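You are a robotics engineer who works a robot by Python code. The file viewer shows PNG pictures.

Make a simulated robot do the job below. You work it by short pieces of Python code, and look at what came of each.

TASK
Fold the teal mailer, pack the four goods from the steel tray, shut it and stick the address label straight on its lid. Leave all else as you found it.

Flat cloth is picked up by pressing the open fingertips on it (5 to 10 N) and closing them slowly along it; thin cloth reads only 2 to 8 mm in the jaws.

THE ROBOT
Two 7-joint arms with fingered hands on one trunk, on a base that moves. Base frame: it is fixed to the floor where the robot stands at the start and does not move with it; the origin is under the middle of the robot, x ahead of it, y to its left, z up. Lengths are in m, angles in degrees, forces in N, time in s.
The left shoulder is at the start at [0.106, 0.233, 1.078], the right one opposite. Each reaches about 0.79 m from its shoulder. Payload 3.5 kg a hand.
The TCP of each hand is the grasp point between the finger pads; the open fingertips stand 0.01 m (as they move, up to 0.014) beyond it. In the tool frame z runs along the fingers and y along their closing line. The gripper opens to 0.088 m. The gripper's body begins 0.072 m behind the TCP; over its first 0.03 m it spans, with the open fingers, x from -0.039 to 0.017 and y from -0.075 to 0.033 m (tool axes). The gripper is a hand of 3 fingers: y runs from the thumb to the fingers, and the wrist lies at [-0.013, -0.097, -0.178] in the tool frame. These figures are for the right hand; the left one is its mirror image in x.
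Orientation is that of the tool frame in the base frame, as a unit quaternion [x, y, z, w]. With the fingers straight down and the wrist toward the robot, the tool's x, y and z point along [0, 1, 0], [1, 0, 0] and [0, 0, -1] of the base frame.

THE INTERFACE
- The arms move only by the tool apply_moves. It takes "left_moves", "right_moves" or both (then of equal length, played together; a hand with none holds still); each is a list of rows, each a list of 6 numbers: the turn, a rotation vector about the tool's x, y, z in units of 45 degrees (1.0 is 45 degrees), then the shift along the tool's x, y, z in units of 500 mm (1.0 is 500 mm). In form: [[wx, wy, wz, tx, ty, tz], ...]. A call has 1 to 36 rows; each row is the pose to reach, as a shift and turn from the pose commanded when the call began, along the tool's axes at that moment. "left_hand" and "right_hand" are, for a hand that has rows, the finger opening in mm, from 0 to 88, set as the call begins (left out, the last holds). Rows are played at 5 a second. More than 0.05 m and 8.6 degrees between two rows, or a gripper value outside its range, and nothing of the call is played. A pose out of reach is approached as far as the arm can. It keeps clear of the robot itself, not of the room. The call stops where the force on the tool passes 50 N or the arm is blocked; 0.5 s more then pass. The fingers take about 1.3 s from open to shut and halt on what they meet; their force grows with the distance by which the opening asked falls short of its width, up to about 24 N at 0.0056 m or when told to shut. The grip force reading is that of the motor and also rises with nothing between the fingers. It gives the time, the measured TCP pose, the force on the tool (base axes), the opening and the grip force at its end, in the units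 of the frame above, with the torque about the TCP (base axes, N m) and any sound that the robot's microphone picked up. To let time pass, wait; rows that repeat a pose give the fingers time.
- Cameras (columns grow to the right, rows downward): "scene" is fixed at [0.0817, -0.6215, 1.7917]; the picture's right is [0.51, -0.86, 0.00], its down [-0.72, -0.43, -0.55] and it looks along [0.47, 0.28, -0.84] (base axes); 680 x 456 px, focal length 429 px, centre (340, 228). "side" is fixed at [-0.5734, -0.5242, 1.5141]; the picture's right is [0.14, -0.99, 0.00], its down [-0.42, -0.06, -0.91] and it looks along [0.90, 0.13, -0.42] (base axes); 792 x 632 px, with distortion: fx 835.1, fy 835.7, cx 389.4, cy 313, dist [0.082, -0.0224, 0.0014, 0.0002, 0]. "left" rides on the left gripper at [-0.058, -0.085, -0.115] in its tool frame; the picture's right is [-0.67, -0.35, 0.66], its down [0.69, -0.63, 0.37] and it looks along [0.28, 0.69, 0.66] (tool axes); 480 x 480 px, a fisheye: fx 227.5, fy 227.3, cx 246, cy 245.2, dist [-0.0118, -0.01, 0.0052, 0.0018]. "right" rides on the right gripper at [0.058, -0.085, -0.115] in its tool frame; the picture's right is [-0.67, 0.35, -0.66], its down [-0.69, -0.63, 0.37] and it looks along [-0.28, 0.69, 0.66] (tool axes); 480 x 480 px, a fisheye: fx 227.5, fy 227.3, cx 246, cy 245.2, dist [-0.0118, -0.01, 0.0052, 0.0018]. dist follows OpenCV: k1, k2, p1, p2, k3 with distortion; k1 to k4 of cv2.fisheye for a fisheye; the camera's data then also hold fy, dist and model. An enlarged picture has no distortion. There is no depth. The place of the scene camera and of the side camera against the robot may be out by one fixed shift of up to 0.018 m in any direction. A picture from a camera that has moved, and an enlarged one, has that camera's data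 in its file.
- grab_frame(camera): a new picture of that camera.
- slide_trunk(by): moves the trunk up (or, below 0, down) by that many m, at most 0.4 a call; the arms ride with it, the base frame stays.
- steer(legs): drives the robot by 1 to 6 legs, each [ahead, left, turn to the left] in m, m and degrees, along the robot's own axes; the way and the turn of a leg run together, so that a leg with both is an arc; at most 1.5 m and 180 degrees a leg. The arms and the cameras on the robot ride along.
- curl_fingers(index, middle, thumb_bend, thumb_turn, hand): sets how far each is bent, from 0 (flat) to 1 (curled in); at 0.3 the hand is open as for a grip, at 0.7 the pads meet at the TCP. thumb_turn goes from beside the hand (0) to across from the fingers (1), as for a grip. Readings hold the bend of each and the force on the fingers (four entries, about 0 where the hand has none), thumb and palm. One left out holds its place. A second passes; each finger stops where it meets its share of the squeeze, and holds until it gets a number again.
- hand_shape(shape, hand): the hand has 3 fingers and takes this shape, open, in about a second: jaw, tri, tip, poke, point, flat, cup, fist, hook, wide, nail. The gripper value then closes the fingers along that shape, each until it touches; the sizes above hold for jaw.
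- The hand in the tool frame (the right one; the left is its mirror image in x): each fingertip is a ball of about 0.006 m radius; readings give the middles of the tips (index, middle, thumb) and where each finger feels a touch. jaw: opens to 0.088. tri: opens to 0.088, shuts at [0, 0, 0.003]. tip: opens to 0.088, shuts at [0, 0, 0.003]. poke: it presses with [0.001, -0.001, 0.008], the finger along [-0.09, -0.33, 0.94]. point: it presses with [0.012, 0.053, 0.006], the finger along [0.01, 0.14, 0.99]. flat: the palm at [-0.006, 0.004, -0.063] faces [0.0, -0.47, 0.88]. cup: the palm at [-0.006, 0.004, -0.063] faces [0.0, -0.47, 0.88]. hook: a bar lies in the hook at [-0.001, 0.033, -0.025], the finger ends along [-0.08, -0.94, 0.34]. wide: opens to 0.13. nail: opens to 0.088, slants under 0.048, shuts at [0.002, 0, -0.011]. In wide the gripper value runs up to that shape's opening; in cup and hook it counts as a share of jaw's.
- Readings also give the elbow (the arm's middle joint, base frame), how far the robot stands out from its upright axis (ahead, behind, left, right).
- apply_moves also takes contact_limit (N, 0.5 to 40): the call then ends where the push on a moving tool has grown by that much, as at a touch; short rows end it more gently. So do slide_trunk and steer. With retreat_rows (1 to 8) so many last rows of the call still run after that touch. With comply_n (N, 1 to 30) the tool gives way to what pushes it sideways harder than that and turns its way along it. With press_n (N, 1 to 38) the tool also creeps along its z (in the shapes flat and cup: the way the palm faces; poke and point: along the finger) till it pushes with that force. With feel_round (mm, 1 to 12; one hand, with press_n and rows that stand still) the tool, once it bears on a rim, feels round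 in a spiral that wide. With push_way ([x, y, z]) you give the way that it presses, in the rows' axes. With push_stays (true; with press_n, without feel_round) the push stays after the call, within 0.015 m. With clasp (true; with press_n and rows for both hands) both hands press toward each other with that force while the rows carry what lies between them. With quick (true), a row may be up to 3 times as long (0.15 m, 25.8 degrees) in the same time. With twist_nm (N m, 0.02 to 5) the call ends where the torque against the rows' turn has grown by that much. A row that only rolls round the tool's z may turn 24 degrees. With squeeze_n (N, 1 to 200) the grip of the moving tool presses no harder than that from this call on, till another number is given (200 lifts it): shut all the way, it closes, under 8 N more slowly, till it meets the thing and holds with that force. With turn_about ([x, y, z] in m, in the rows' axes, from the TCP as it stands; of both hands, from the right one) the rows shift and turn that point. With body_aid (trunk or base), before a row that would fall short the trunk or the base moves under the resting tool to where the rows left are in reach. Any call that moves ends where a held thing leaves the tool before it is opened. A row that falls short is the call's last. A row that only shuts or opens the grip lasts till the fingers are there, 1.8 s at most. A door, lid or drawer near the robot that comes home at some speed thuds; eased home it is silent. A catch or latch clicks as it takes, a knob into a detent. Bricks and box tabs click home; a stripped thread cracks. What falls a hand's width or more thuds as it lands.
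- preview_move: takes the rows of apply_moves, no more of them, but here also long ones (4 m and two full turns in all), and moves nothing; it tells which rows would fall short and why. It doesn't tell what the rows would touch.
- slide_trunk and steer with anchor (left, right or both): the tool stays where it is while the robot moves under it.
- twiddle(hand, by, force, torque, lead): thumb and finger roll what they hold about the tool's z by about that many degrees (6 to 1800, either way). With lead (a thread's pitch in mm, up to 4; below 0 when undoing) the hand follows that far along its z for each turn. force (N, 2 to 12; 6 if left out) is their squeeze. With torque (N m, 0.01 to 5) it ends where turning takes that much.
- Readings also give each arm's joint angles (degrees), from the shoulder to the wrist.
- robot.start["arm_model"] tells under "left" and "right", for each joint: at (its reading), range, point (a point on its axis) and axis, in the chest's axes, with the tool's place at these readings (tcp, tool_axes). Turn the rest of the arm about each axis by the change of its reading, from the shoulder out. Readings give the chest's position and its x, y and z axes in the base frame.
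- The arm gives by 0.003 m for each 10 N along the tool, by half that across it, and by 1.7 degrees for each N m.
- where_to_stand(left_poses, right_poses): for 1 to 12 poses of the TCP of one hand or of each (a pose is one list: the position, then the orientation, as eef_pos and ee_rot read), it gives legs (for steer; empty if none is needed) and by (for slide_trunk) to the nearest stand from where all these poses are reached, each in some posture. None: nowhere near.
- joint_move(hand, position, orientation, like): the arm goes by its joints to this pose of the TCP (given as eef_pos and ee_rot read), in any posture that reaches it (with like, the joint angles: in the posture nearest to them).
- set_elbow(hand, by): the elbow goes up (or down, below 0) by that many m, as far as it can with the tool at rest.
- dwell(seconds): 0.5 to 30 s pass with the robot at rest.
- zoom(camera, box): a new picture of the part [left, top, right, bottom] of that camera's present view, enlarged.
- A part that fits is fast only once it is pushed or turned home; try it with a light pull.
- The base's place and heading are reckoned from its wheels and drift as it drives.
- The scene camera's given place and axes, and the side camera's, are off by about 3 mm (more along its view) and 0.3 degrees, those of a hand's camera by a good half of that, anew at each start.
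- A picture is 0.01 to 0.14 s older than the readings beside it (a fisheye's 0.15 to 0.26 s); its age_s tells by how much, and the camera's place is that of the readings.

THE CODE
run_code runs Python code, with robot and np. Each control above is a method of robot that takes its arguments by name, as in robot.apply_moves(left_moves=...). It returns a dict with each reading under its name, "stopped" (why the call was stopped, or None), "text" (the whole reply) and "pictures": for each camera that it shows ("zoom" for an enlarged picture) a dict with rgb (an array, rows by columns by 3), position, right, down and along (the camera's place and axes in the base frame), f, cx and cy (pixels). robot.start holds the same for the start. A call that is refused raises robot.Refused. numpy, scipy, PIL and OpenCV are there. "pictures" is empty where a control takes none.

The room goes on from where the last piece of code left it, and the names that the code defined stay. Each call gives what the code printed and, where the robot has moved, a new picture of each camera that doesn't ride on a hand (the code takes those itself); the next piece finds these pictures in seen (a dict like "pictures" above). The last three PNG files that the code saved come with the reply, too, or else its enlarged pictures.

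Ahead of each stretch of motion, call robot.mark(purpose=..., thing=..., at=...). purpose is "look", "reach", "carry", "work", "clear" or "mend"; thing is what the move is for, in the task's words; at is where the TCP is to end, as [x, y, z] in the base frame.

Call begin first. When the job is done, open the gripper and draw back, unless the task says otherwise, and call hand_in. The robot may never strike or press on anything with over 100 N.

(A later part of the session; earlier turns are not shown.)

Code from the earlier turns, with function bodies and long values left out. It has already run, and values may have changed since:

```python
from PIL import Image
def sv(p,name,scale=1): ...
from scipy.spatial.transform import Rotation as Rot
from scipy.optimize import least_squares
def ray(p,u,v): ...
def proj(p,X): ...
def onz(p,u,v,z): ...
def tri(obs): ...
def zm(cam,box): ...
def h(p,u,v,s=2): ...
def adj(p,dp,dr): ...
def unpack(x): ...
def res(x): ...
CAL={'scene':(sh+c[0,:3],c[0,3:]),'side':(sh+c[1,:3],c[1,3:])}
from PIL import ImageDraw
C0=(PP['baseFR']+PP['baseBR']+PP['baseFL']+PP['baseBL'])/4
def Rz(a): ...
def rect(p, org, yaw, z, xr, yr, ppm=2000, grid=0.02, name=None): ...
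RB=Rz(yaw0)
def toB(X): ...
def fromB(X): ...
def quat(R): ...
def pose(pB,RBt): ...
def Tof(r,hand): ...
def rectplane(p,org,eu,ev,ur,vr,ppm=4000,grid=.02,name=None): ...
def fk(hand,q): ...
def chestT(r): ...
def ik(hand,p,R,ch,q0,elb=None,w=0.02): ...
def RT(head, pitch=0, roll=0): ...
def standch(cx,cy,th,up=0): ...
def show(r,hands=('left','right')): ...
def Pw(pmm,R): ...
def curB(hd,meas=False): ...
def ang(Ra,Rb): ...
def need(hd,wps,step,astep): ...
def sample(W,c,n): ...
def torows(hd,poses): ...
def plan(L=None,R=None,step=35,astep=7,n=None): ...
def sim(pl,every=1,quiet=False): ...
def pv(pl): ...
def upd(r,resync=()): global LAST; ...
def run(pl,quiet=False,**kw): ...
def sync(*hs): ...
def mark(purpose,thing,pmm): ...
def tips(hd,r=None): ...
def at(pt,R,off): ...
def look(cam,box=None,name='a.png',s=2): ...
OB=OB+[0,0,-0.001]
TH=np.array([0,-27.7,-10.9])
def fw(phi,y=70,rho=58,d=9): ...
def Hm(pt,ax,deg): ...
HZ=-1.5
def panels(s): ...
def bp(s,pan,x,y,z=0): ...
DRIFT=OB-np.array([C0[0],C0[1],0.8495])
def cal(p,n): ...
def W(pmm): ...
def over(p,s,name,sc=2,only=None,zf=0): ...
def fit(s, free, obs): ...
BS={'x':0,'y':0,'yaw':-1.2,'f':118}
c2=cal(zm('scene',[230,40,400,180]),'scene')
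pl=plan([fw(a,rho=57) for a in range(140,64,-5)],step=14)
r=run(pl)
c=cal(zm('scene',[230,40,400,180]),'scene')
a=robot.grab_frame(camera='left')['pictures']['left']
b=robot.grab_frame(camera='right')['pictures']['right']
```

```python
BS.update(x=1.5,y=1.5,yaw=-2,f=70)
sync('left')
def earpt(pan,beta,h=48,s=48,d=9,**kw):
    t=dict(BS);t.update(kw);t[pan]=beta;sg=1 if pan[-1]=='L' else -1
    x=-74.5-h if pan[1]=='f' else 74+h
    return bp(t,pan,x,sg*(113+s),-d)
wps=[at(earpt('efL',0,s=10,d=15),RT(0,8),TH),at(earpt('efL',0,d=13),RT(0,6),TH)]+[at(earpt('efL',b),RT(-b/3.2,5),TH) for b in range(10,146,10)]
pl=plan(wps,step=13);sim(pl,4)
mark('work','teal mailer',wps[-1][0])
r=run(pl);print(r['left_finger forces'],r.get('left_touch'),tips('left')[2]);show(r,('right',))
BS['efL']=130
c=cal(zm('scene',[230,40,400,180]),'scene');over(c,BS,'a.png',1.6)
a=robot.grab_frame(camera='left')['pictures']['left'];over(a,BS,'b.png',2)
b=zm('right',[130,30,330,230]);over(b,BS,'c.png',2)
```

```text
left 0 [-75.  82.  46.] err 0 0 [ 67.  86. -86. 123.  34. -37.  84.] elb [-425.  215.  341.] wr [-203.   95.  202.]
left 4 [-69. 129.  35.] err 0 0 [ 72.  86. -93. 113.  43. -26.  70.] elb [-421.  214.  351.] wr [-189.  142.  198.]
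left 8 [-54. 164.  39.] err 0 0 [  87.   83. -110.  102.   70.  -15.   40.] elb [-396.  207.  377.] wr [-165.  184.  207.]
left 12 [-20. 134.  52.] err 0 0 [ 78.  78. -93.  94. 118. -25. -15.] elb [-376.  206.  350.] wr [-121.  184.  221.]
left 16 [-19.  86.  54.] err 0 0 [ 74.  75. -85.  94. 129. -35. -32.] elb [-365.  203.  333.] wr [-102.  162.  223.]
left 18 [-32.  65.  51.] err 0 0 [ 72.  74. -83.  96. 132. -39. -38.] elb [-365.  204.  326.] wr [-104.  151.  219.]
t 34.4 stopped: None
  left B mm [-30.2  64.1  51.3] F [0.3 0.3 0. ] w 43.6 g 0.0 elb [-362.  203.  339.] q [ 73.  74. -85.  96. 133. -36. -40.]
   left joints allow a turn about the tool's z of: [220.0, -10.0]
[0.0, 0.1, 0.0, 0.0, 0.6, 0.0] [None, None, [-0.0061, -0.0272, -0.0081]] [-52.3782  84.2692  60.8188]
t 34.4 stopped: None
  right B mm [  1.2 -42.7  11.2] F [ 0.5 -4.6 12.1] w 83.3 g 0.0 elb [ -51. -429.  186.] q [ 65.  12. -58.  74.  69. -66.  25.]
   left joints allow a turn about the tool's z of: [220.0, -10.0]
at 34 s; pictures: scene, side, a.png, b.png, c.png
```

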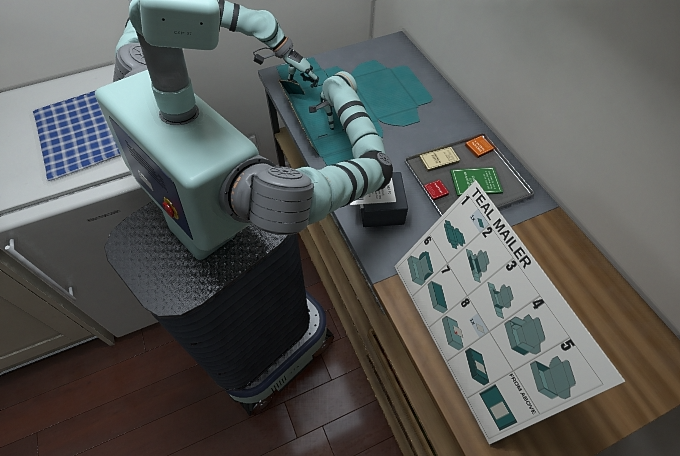

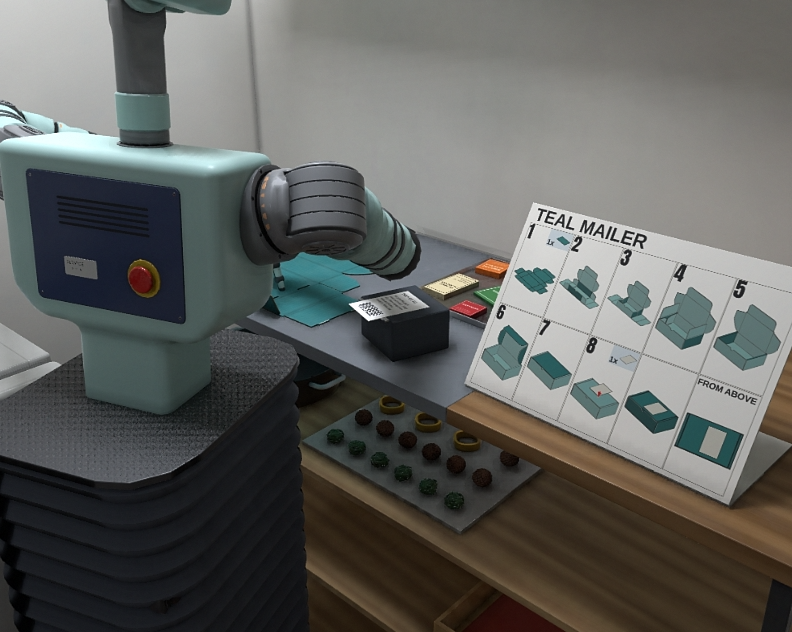

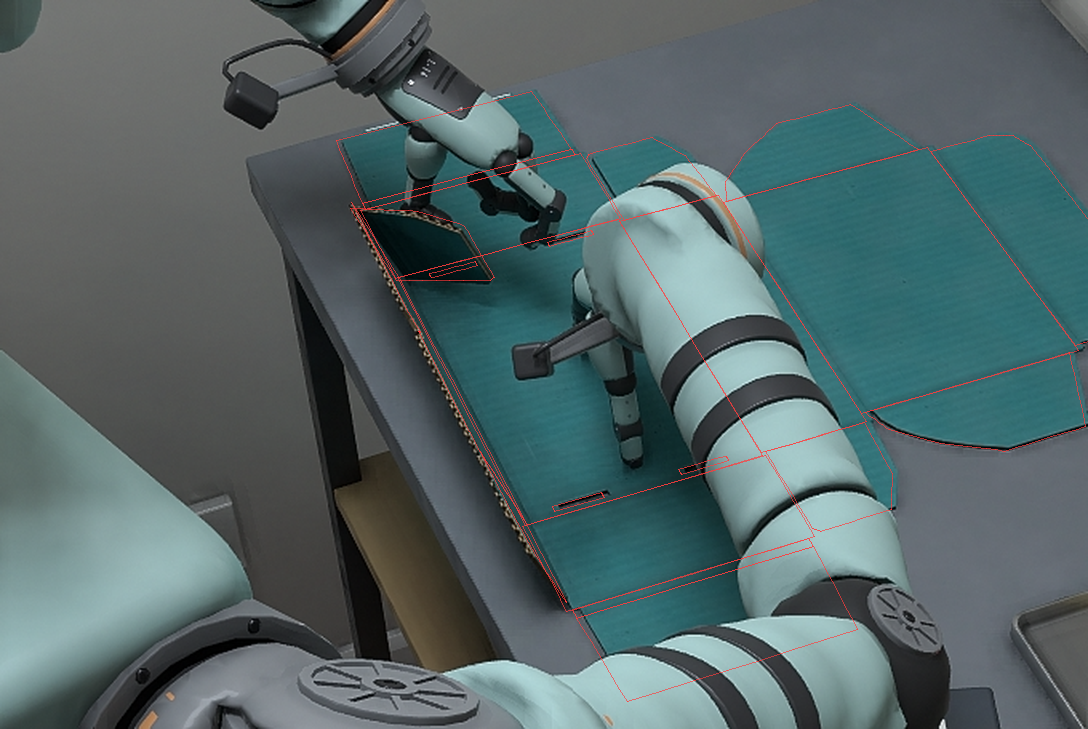

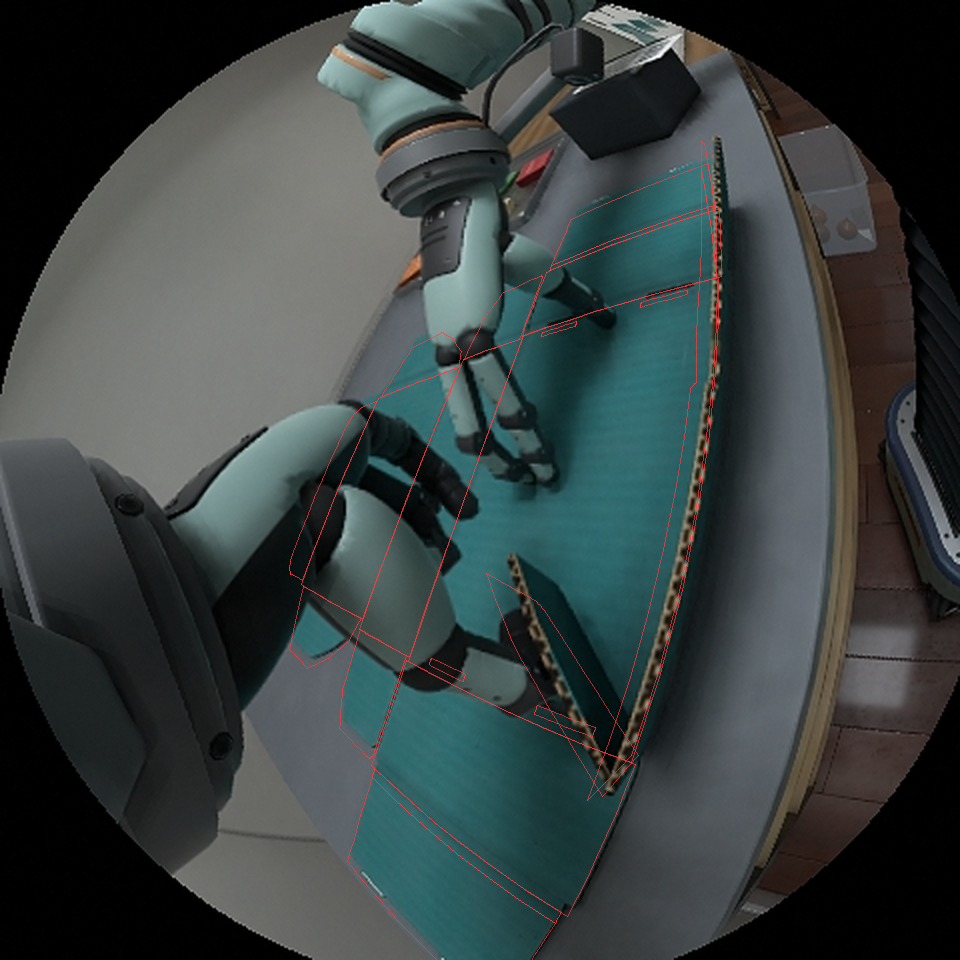

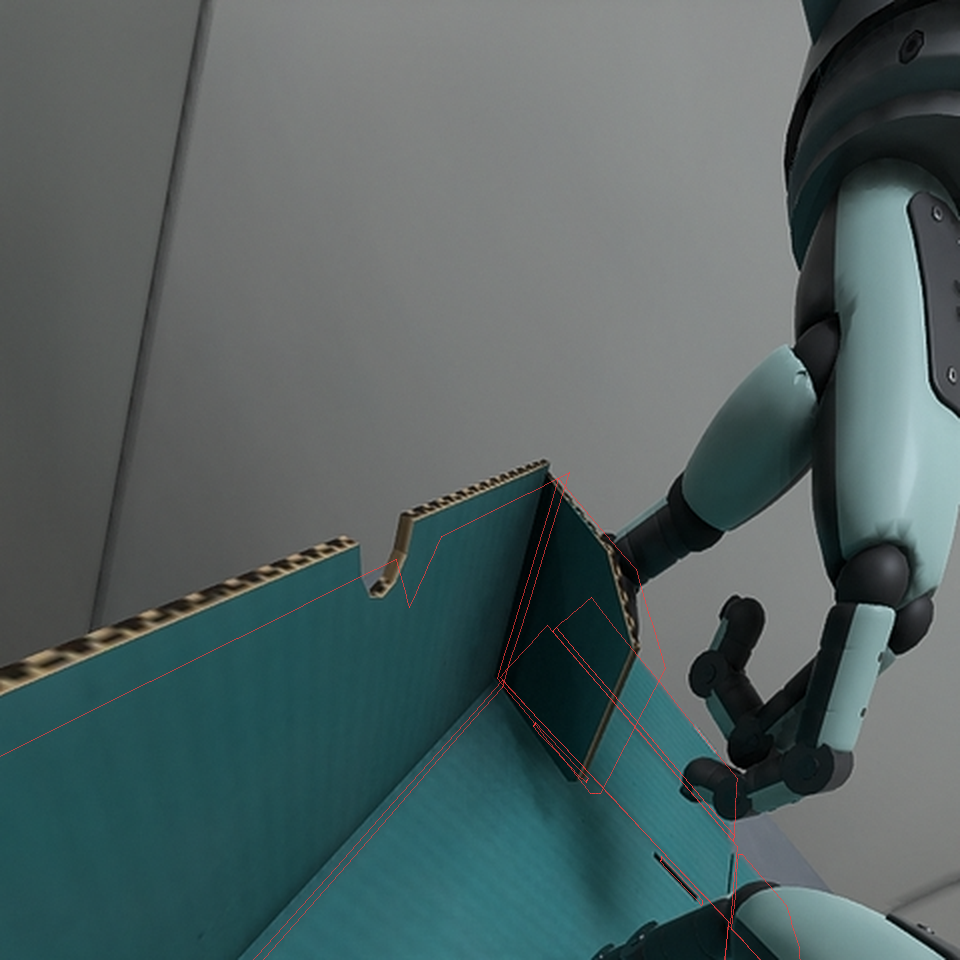

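```python
wps=[at(earpt('efL',b,f=66),RT(-b/3.0,5),TH) for b in (150,160,168)]
pl=plan(wps,step=10,astep=4);sim(pl,4)
r=run(pl);print(r['left_finger forces'],r.get('left_touch'),tips('left')[2])
BS['efL']=155;BS['f']=62
a=robot.grab_frame(camera='left')['pictures']['left'];over(a,BS,'a.png',2)
c=cal(zm('scene',[230,40,400,180]),'scene');over(c,BS,'b.png',1.6)
```

```text
left 0 [-38.  61.  50.] err 0 0 [ 72.  74. -84.  96. 136. -40. -44.] elb [-364.  203.  331.] wr [-105.  151.  219.]
left 3 [-58.  48.  44.] err 0 0 [ 69.  74. -81.  97. 140. -45. -51.] elb [-369.  205.  324.] wr [-111.  148.  213.]
t 35.8 stopped: None
  left B mm [-58.7  47.3  44.1] F [ 1.1 -1.2 -0.6] w 42.6 g 0.0 elb [-370.  208.  324.] q [ 69.  75. -80.  98. 139. -45. -51.]
   left joints allow a turn about the tool's z of: [220.0, -20.0]
[0.0, 0.1, 0.0, 0.0, 0.6, 0.0] [None, None, [-0.0038, -0.0313, -0.0052]] [-74.1795  70.8558  52.6001]
at 38 s; pictures: scene, side, a.png, b.png
```

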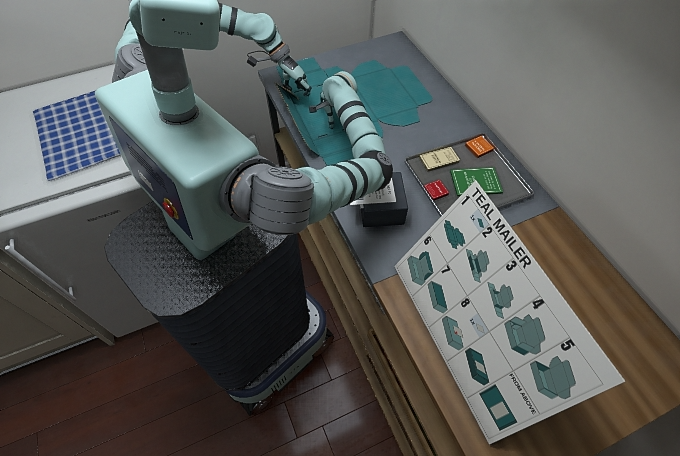

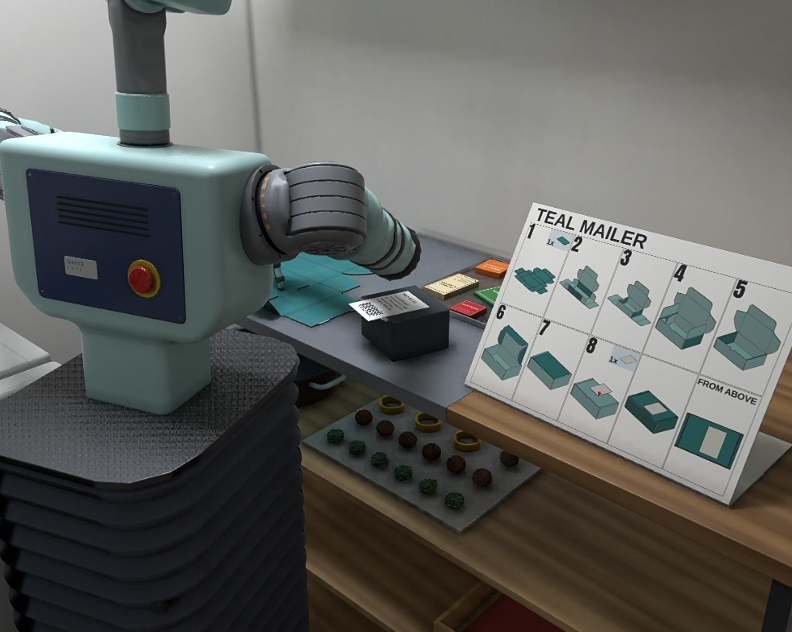

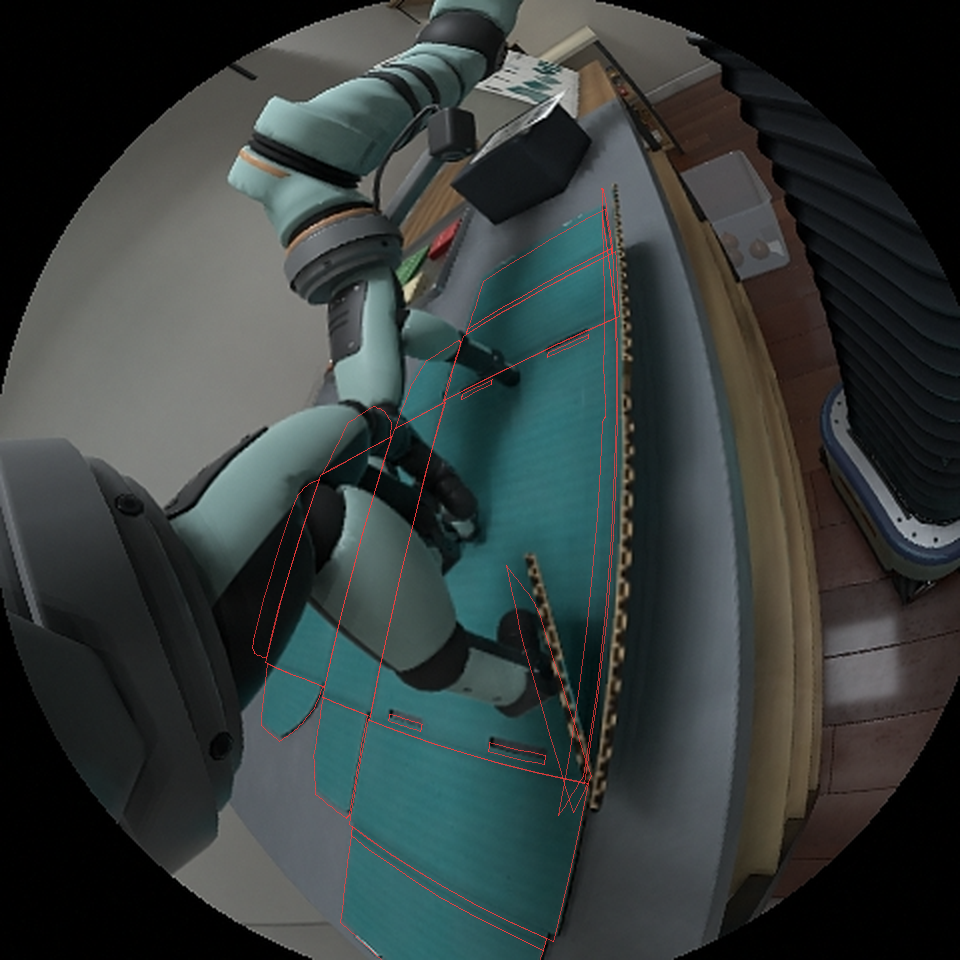

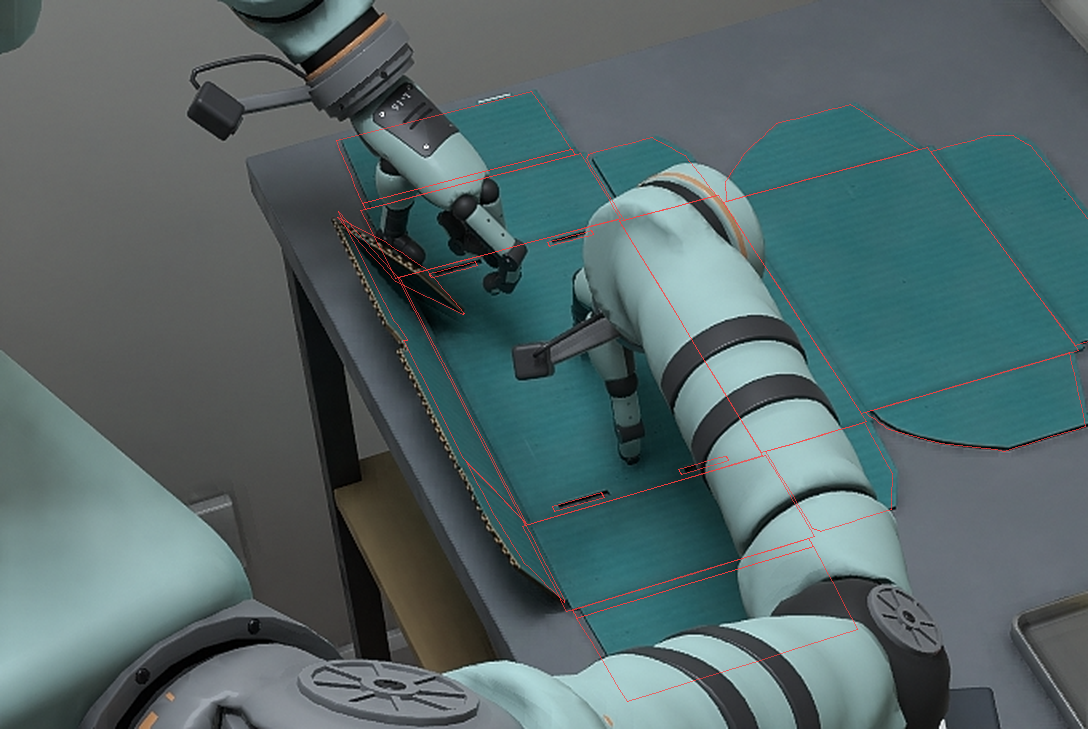

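```python
BS['f']=70
sync('left','right')
mark('reach','teal mailer',(-100,-40,115))
pR,RR=curB('right')
L=[at(earpt('efL',140)+[0,0,10],RT(-46,5),TH),at(earpt('efL',120)+[0,0,38],RT(-35,8),TH),((-70,30,120),RT(-15,14)),((-105,-45,112),RT(-2,20))]
R=[(pR+[0,0,4],RR),(pR+[0,-5,40],RR),((50,-150,95),RT(85)),((118,-290,80),RT(90,-3))]
pl=plan(L,R,step=28);sim(pl,4);pv(pl)
r=run(pl)
r=robot.hand_shape(shape='jaw',hand='left');upd(r)
r=robot.curl_fingers(index=0,middle=0,thumb_bend=0,thumb_turn=1,hand='right');upd(r);show(r);print(r['right_fingertips'],r['right_bend'],tips('right'))
BS['efL']=80
a=robot.grab_frame(camera='left')['pictures']['left'];over(a,BS,'a.png',2)
c=cal(zm('scene',[230,40,450,200]),'scene');over(c,BS,'b.png',1.8)
b=robot.grab_frame(camera='right')['pictures']['right'];over(b,BS,'c.png',2)
```

```text
left 0 [-45.  56.  53.] err 0 0 [ 71.  74. -82.  96. 137. -43. -46.] elb [-367.  204.  329.] wr [-106.  151.  221.]
left 4 [-32.  70. 100.] err 0 0 [ 81.  82. -91. 106. 119. -25. -19.] elb [-389.  207.  373.] wr [-133.  143.  259.]
left 8 [-79.  12. 118.] err 0 0 [ 62.  87. -70. 133.  46. -40.  70.] elb [-435.  216.  349.] wr [-214.   53.  264.]
left 11 [-105.  -45.  112.] err 12 2 [  11.    1.   -0.  141.   53. -111.   26.] elb [-422.  -69.   25.] wr [-242.  -19.  244.]
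right 0 [  1. -46.  37.] err 0 0 [ 67.  14. -57.  77.  72. -69.  26.] elb [ -45. -431.  194.] wr [  -4. -147.  213.]
right 4 [  38. -125.   84.] err 0 0 [ 66.  28. -52.  89.  86. -76.  21.] elb [ -17. -502.  215.] wr [  40. -224.  262.]
right 8 [  83. -219.   88.] err 0 0 [ 61.  41. -46.  92.  99. -79.   7.] elb [ -16. -574.  222.] wr [  92. -312.  268.]
right 11 [ 118. -290.   80.] err 0 0 [ 57.  48. -42.  89. 108. -82.  -6.] elb [ -25. -616.  225.] wr [ 131. -377.  263.]
left hand would fall short: row 12 (row 12: joint 4 at its end (1 is at the shoulder); short by 0.017 m and 3.0 degrees; another posture of the arm reaches the last pose; with body_aid the robot looks for a place from which the rows are in reach)
left fingertips at the last pose, as now bent (base frame): [[0.858, -0.026, 0.981], [0.831, 0.003, 0.997], [0.814, 0.005, 0.962]]
right fingertips at the last pose, as now bent (base frame): [[0.906, -0.297, 0.925], [0.918, -0.305, 0.923], [0.855, -0.38, 0.932]]
  ! left off by 18.4 mm 3.1 deg
t 42.7 stopped: None
  left B mm [-96.  -28.9 112.1] F [-0.3  0.1  0.2] w 43.3 g 0.1 elb [-421.  215.  308.] q [ 53.  80. -63. 144.  36. -63.  92.]
  right B mm [ 117.9 -289.1   79.7] F [-0.2 -0.2  0. ] w 87.1 g 0.1 elb [ -20. -614.  228.] q [ 58.  48. -42.  90. 108. -84.  -4.]
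   left hand out of reach, approached as far as the arm can: row 12 (row 12: joint 4 at its end (1 is at the shoulder); short by 0.017 m and 3.0 degrees) | left joints allow a turn about the tool's z of: [30.0, 0.0] | right joints allow a turn about the tool's z of: [120.0, -90.0]
t 44.9 stopped: None
  left B mm [-96.1 -28.9 111.9] F [-0.7 -0.5  0.9] w 87.6 g 0.1 elb [-421.  215.  308.] q [ 53.  80. -63. 144.  36. -63.  92.]
  right B mm [ 117.5 -288.9   79.2] F [ 0.3  0.6 -0.3] w 127.4 g 0.1 elb [ -23. -615.  227.] q [ 58.  48. -42.  90. 108. -84.  -4.]
[[0.009, 0.0779, -0.0177], [-0.009, 0.0874, -0.0143], [0.0018, -0.0626, -0.0041]] [0.03, 0.02, 0.09, 0.94] [[ 108.4074 -209.9513   91.5801]
 [ 126.3745 -200.6718   87.4713]
 [ 115.8551 -351.038    87.5668]]
at 45 s; pictures: scene, side, a.png, b.png, c.png
```

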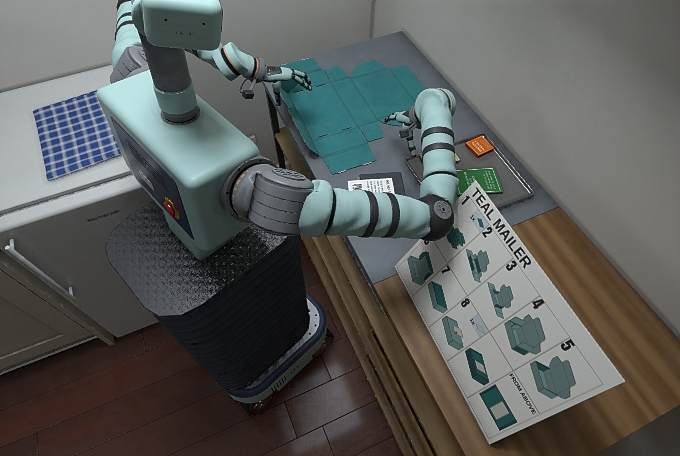

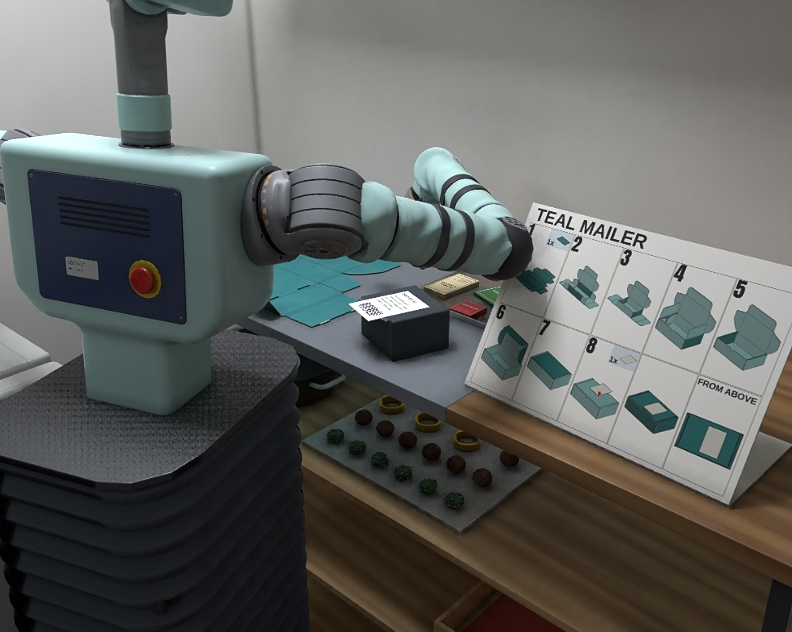

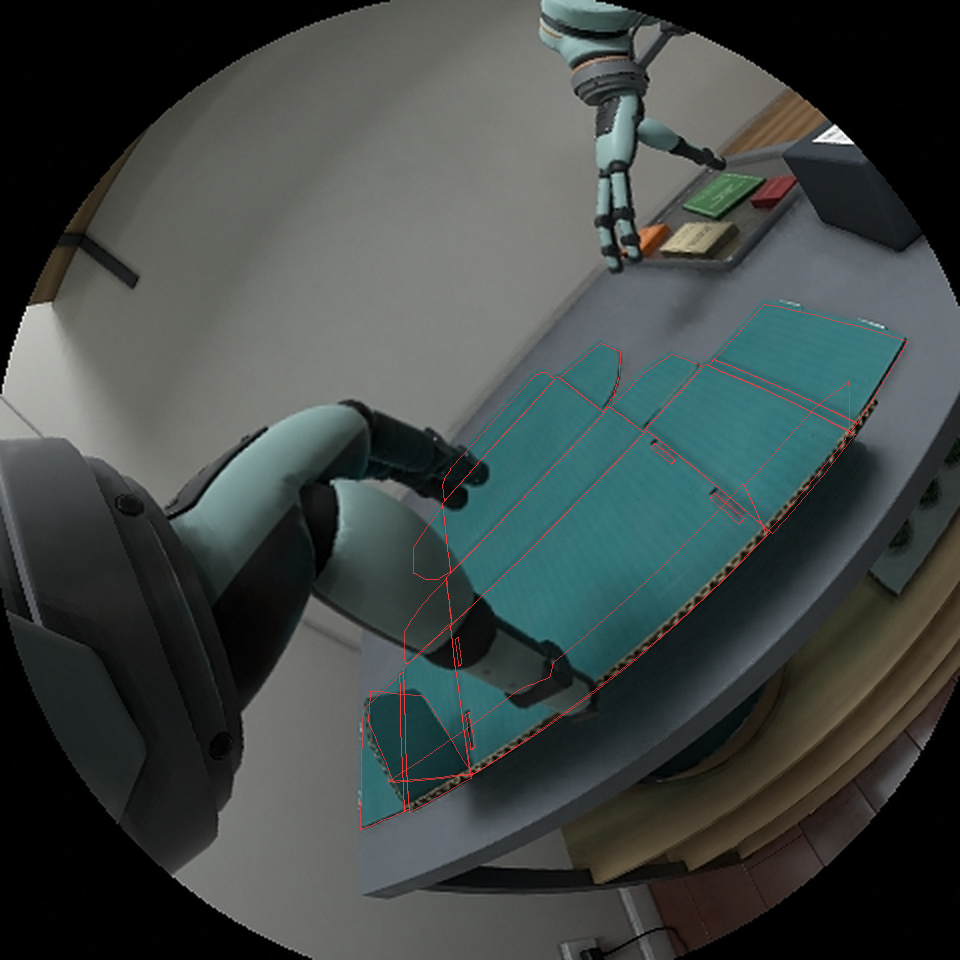

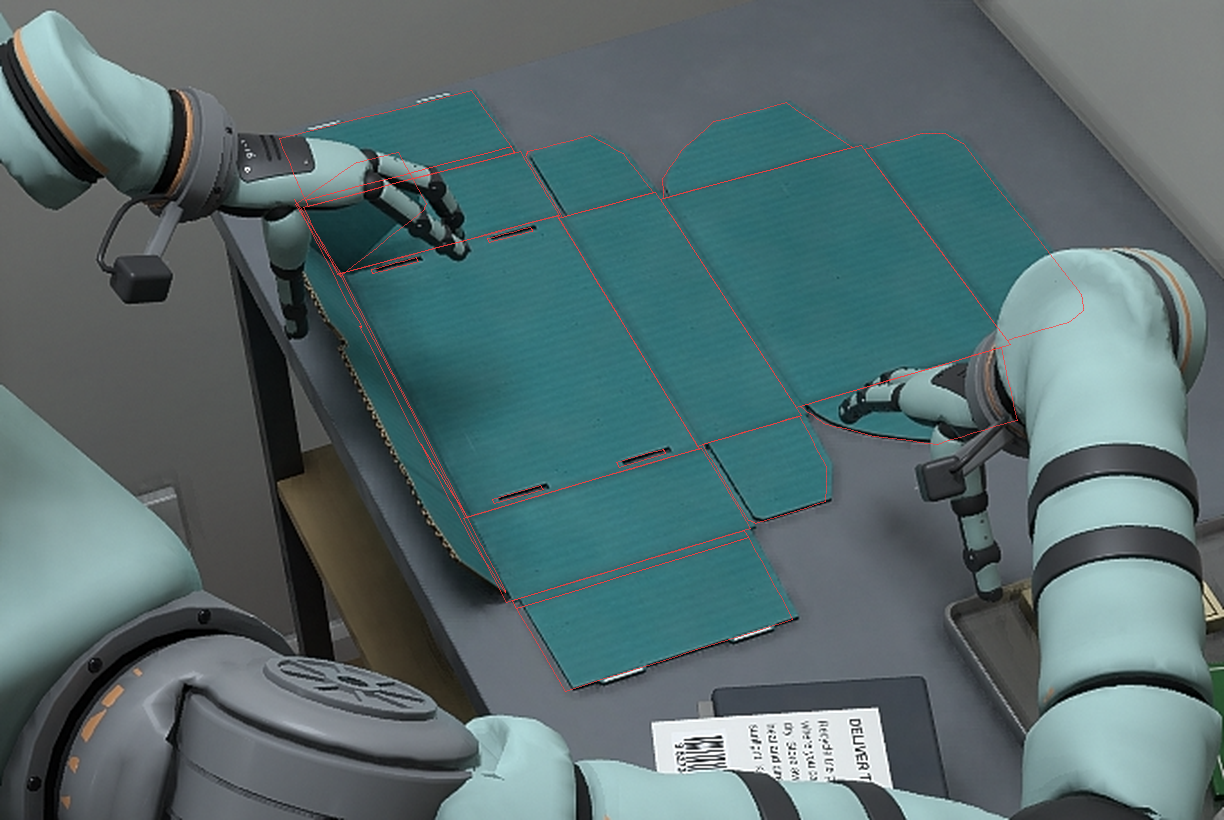

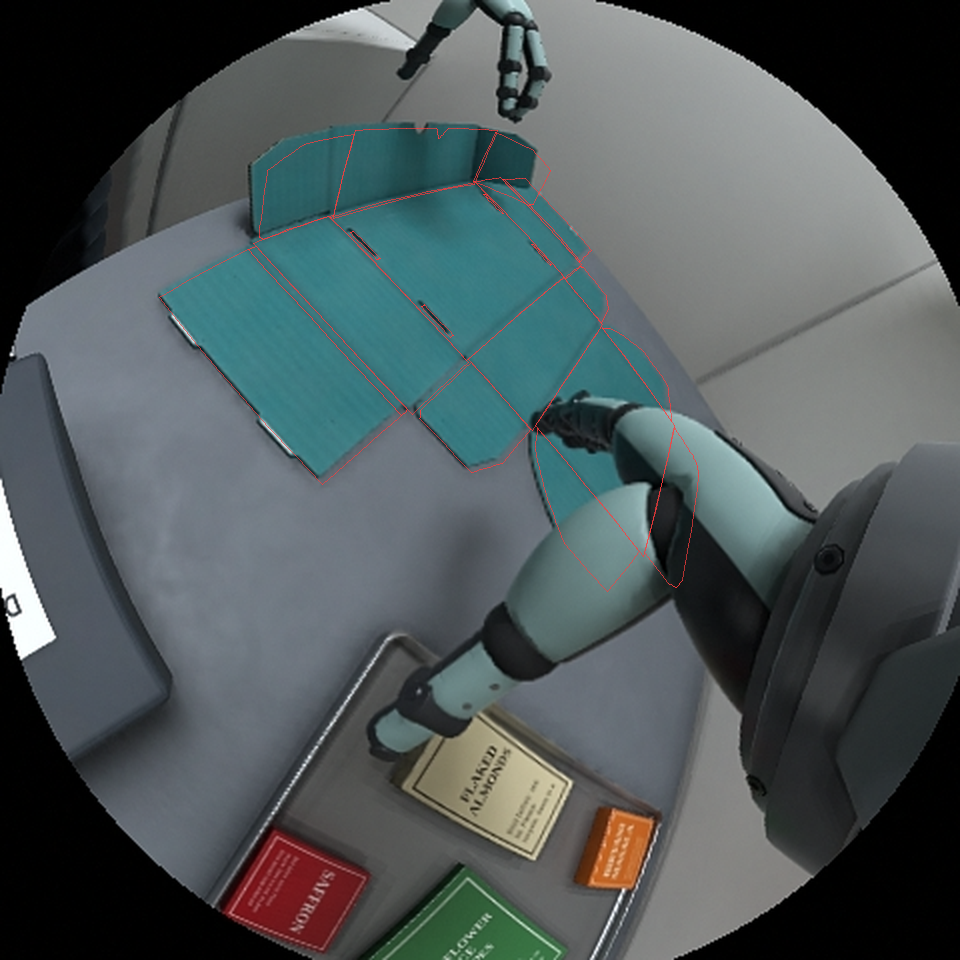

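```python
sync('left','right')
fit(BS,['f','x','y','yaw','efL'],[(b,2,'efR',-126,-184,0,251,166),(c,1.8,'efR',-126,-184,-1,459,561),(b,2,'f',-144.5,-113,0,331,127),
 (c,1.8,'iR',-69,-260,0,573,687),(c,1.8,'iR',68.5,-260,0,797,617),(c,1.8,'iL',68.5,260,0,473,90),(c,1.8,'dL',261,166,0,789,100),(a,2,'efL',-81,184,0,421,693),(b,2,'efL',-81,184,0,533,186)])
def wallpinch(y,h,f=None):
    t=dict(BS);
    if f: t['f']=f
    return bp(t,'f',-74.5-h,y,-1.5),RT(BS['yaw'],90-t['f'])
pp,Rp=wallpinch(-50,55,63)
def rollabout(pose,deg,pt,ax):
    Q=Rot.from_rotvec(np.array(ax,float)*np.radians(deg)).as_matrix();return (Q@(pose[0]-pt)+pt,Q@pose[1])
ax=Rz(np.radians(BS['yaw']))[:,0];pt=bp(BS,'base',0,115.5,-3)
L=[(pp-Rp[:,2]*35+[0,10,0],Rp),(pp,Rp)]
Lroll=[rollabout((pp,Rp),-d,pt,ax) for d in(4,8.5)]
pl=plan(L+Lroll,step=15);sim(pl,2);pv(pl)
MT=np.array([-9,87.4,-14.3]);IT=np.array([9,77.9,-17.7])
RW=RT(88,-3)
R=[at((131,-205,30),RW,MT),at((133,-150,17),RW,MT),at((133,-85,12),RW,MT)]
pl=plan(R=R,step=25);sim(pl,2);pv(pl)
```

```text
{'f': 51.9, 'x': 2.7, 'y': 1.6, 'yaw': -1.7, 'efL': 94.3} res [2.7 3.  2.1 2.1 0.3 1.2 2.6 5.5 1.9]
left 0 [-103.  -31.  100.] err 5 1 [   7.    8.   -0.  141.   54. -100.   23.] elb [-452.  -39.   23.] wr [-253.   -5.  227.]
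left 1 [-110.  -34.   88.] err 8 1 [  1.   4.  -0. 141.  49. -90.  14.] elb [-479.  -67.   19.] wr [-266.   -8.  204.]
left 2 [-111.  -37.   76.] err 4 0 [ -3.  -1.  -0. 141.  46. -84.   6.] elb [-491. -103.   19.] wr [-275.  -16.  188.]
left 4 [-99. -45.  52.] err 0 0 [ -5.  -3.  -3. 137.  41. -78.   2.] elb [-497. -115.   21.] wr [-266.  -27.  167.]
left 6 [-98. -36.  74.] err 0 0 [ -1.  -1.   3. 138.  52. -86.  12.] elb [-478.  -95.   19.] wr [-264.   -2.  186.]
every row is in reach
left fingertips at the last pose, as now bent (base frame): [[0.884, -0.037, 0.946], [0.893, -0.027, 0.943], [0.812, 0.014, 0.902]]
right 0 [ 118. -290.   57.] err 0 0 [ 55.  47. -42.  88. 105. -81.  -6.] elb [ -28. -614.  212.] wr [ 130. -376.  240.]
right 2 [ 119. -284.   18.] err 0 0 [ 52.  44. -43.  85. 100. -77.  -9.] elb [ -36. -607.  191.] wr [ 129. -372.  201.]
right 4 [ 121. -240.    8.] err 0 0 [ 56.  37. -45.  78.  97. -75.  -9.] elb [ -29. -567.  188.] wr [ 130. -328.  191.]
right 6 [ 121. -195.    4.] err 0 0 [ 61.  30. -49.  70.  95. -72. -10.] elb [ -25. -525.  192.] wr [ 131. -283.  187.]
right 7 [ 121. -173.    2.] err 0 0 [ 63.  27. -49.  66.  94. -72. -10.] elb [ -25. -502.  194.] wr [ 131. -260.  185.]
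every row is in reach
right fingertips at the last pose, as now bent (base frame): [[0.992, -0.179, 0.867], [1.012, -0.183, 0.862], [0.912, -0.296, 0.861]]
at 45 s; pictures: scene, side
```

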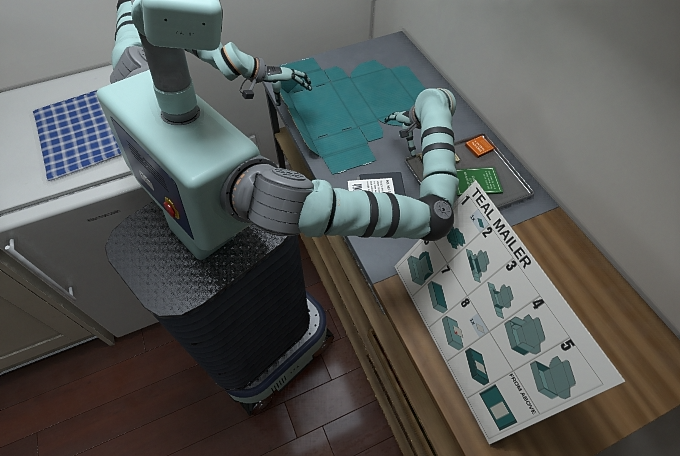

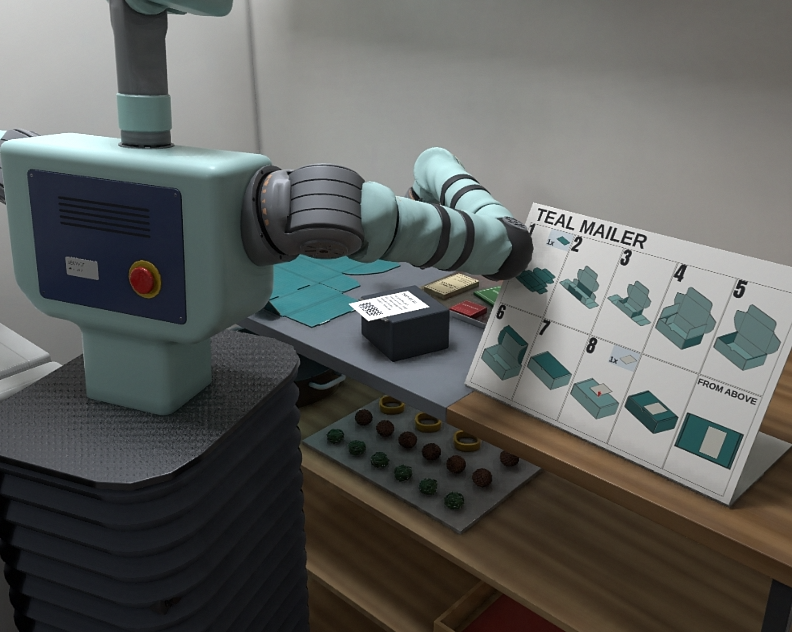

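```python
b=zm('right',[115,45,285,125]);over(b,BS,'a.png',3,only=['f','efL','efR','base'])
c=cal(zm('scene',[270,65,340,165]),'scene');over(c,BS,'b.png',2,only=['f','efL','efR','base'])
```

```text
at 45 s; pictures: a.png, b.png
```

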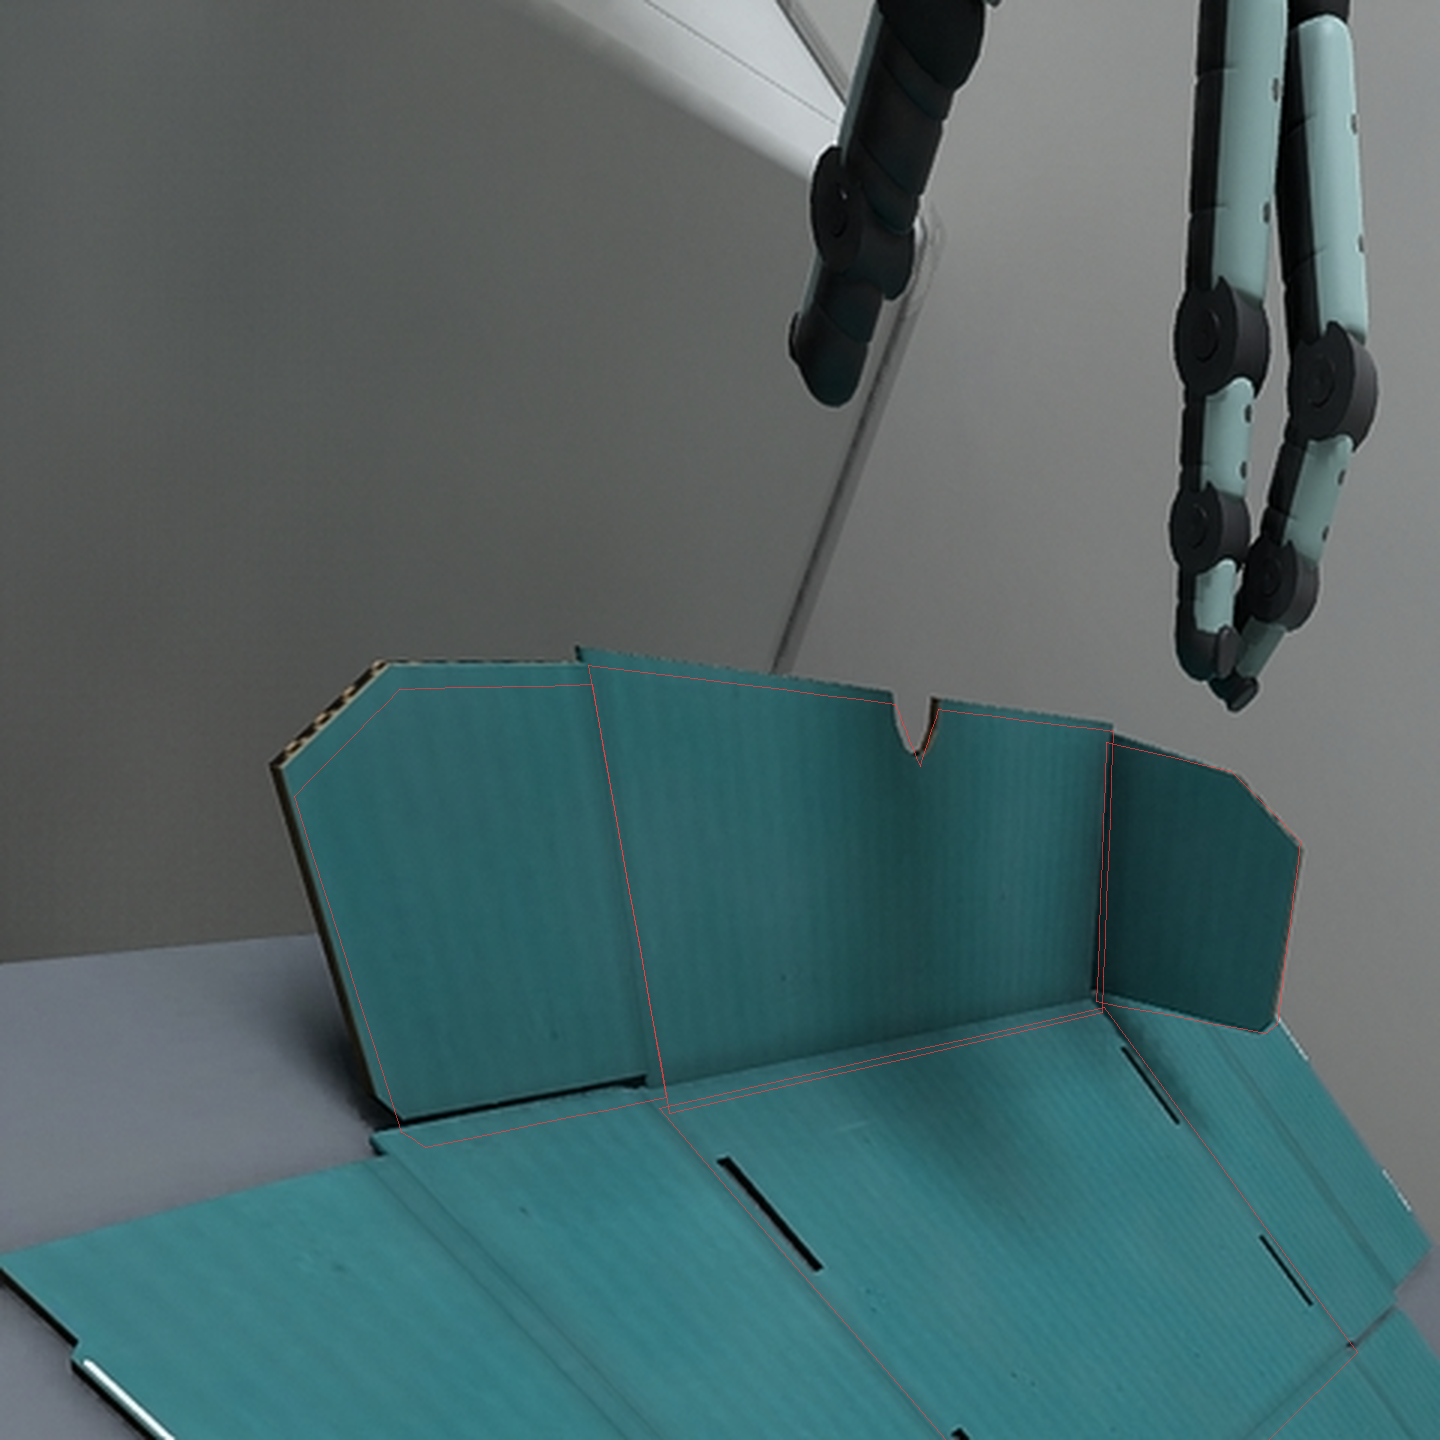

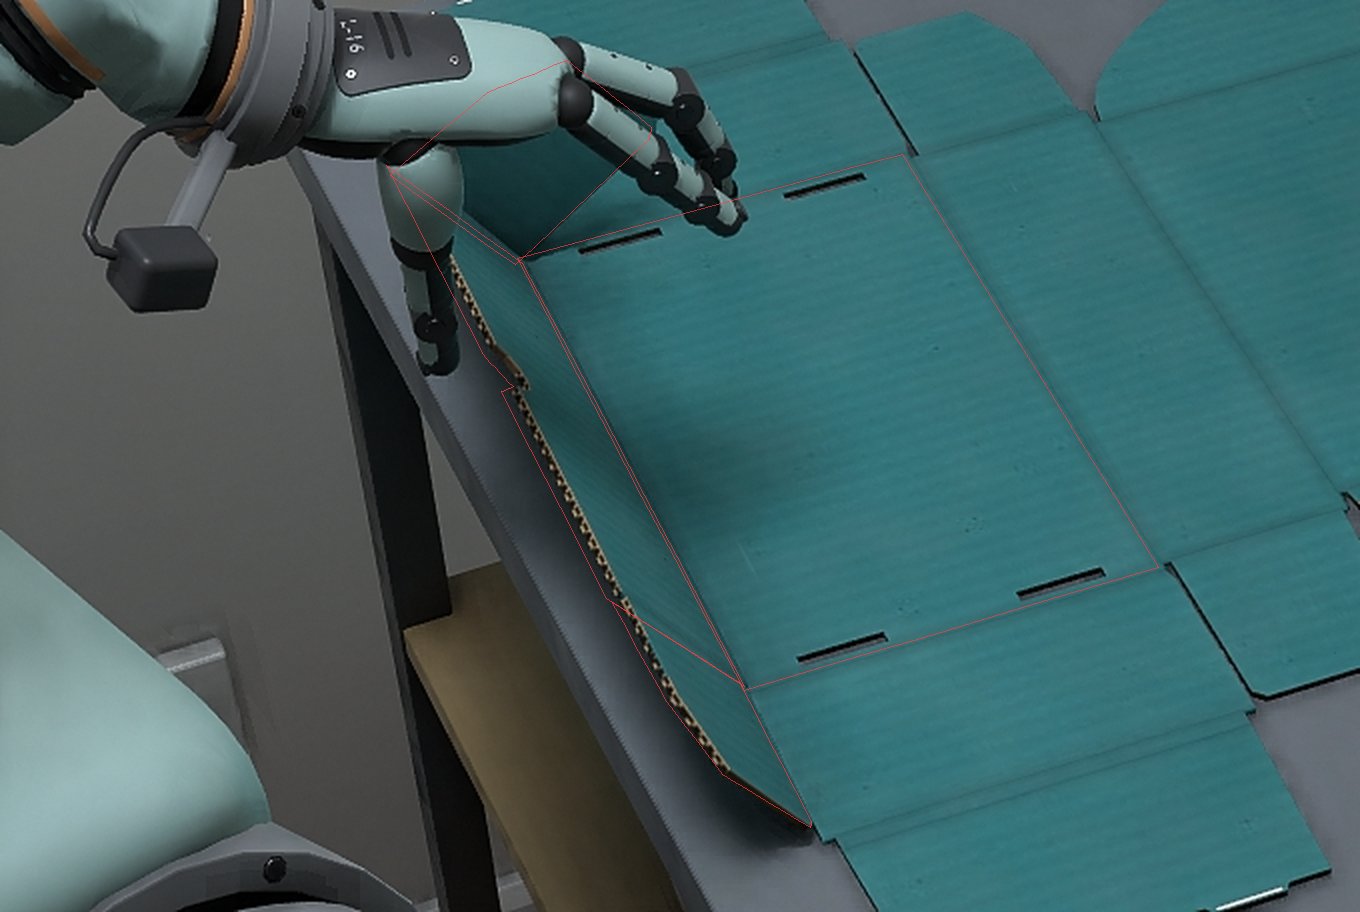

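```python
b0=b
r=robot.dwell(seconds=12);upd(r)
b=zm('right',[115,45,285,125])
im=np.stack([b0['rgb'][...,1],b['rgb'][...,1],b['rgb'][...,1]],-1)
Image.fromarray(im[190:400]).resize((1440,630),Image.LANCZOS).save('a.png');print(r['time'])
```

```text
56.9
at 57 s; pictures: scene, side, a.png
```

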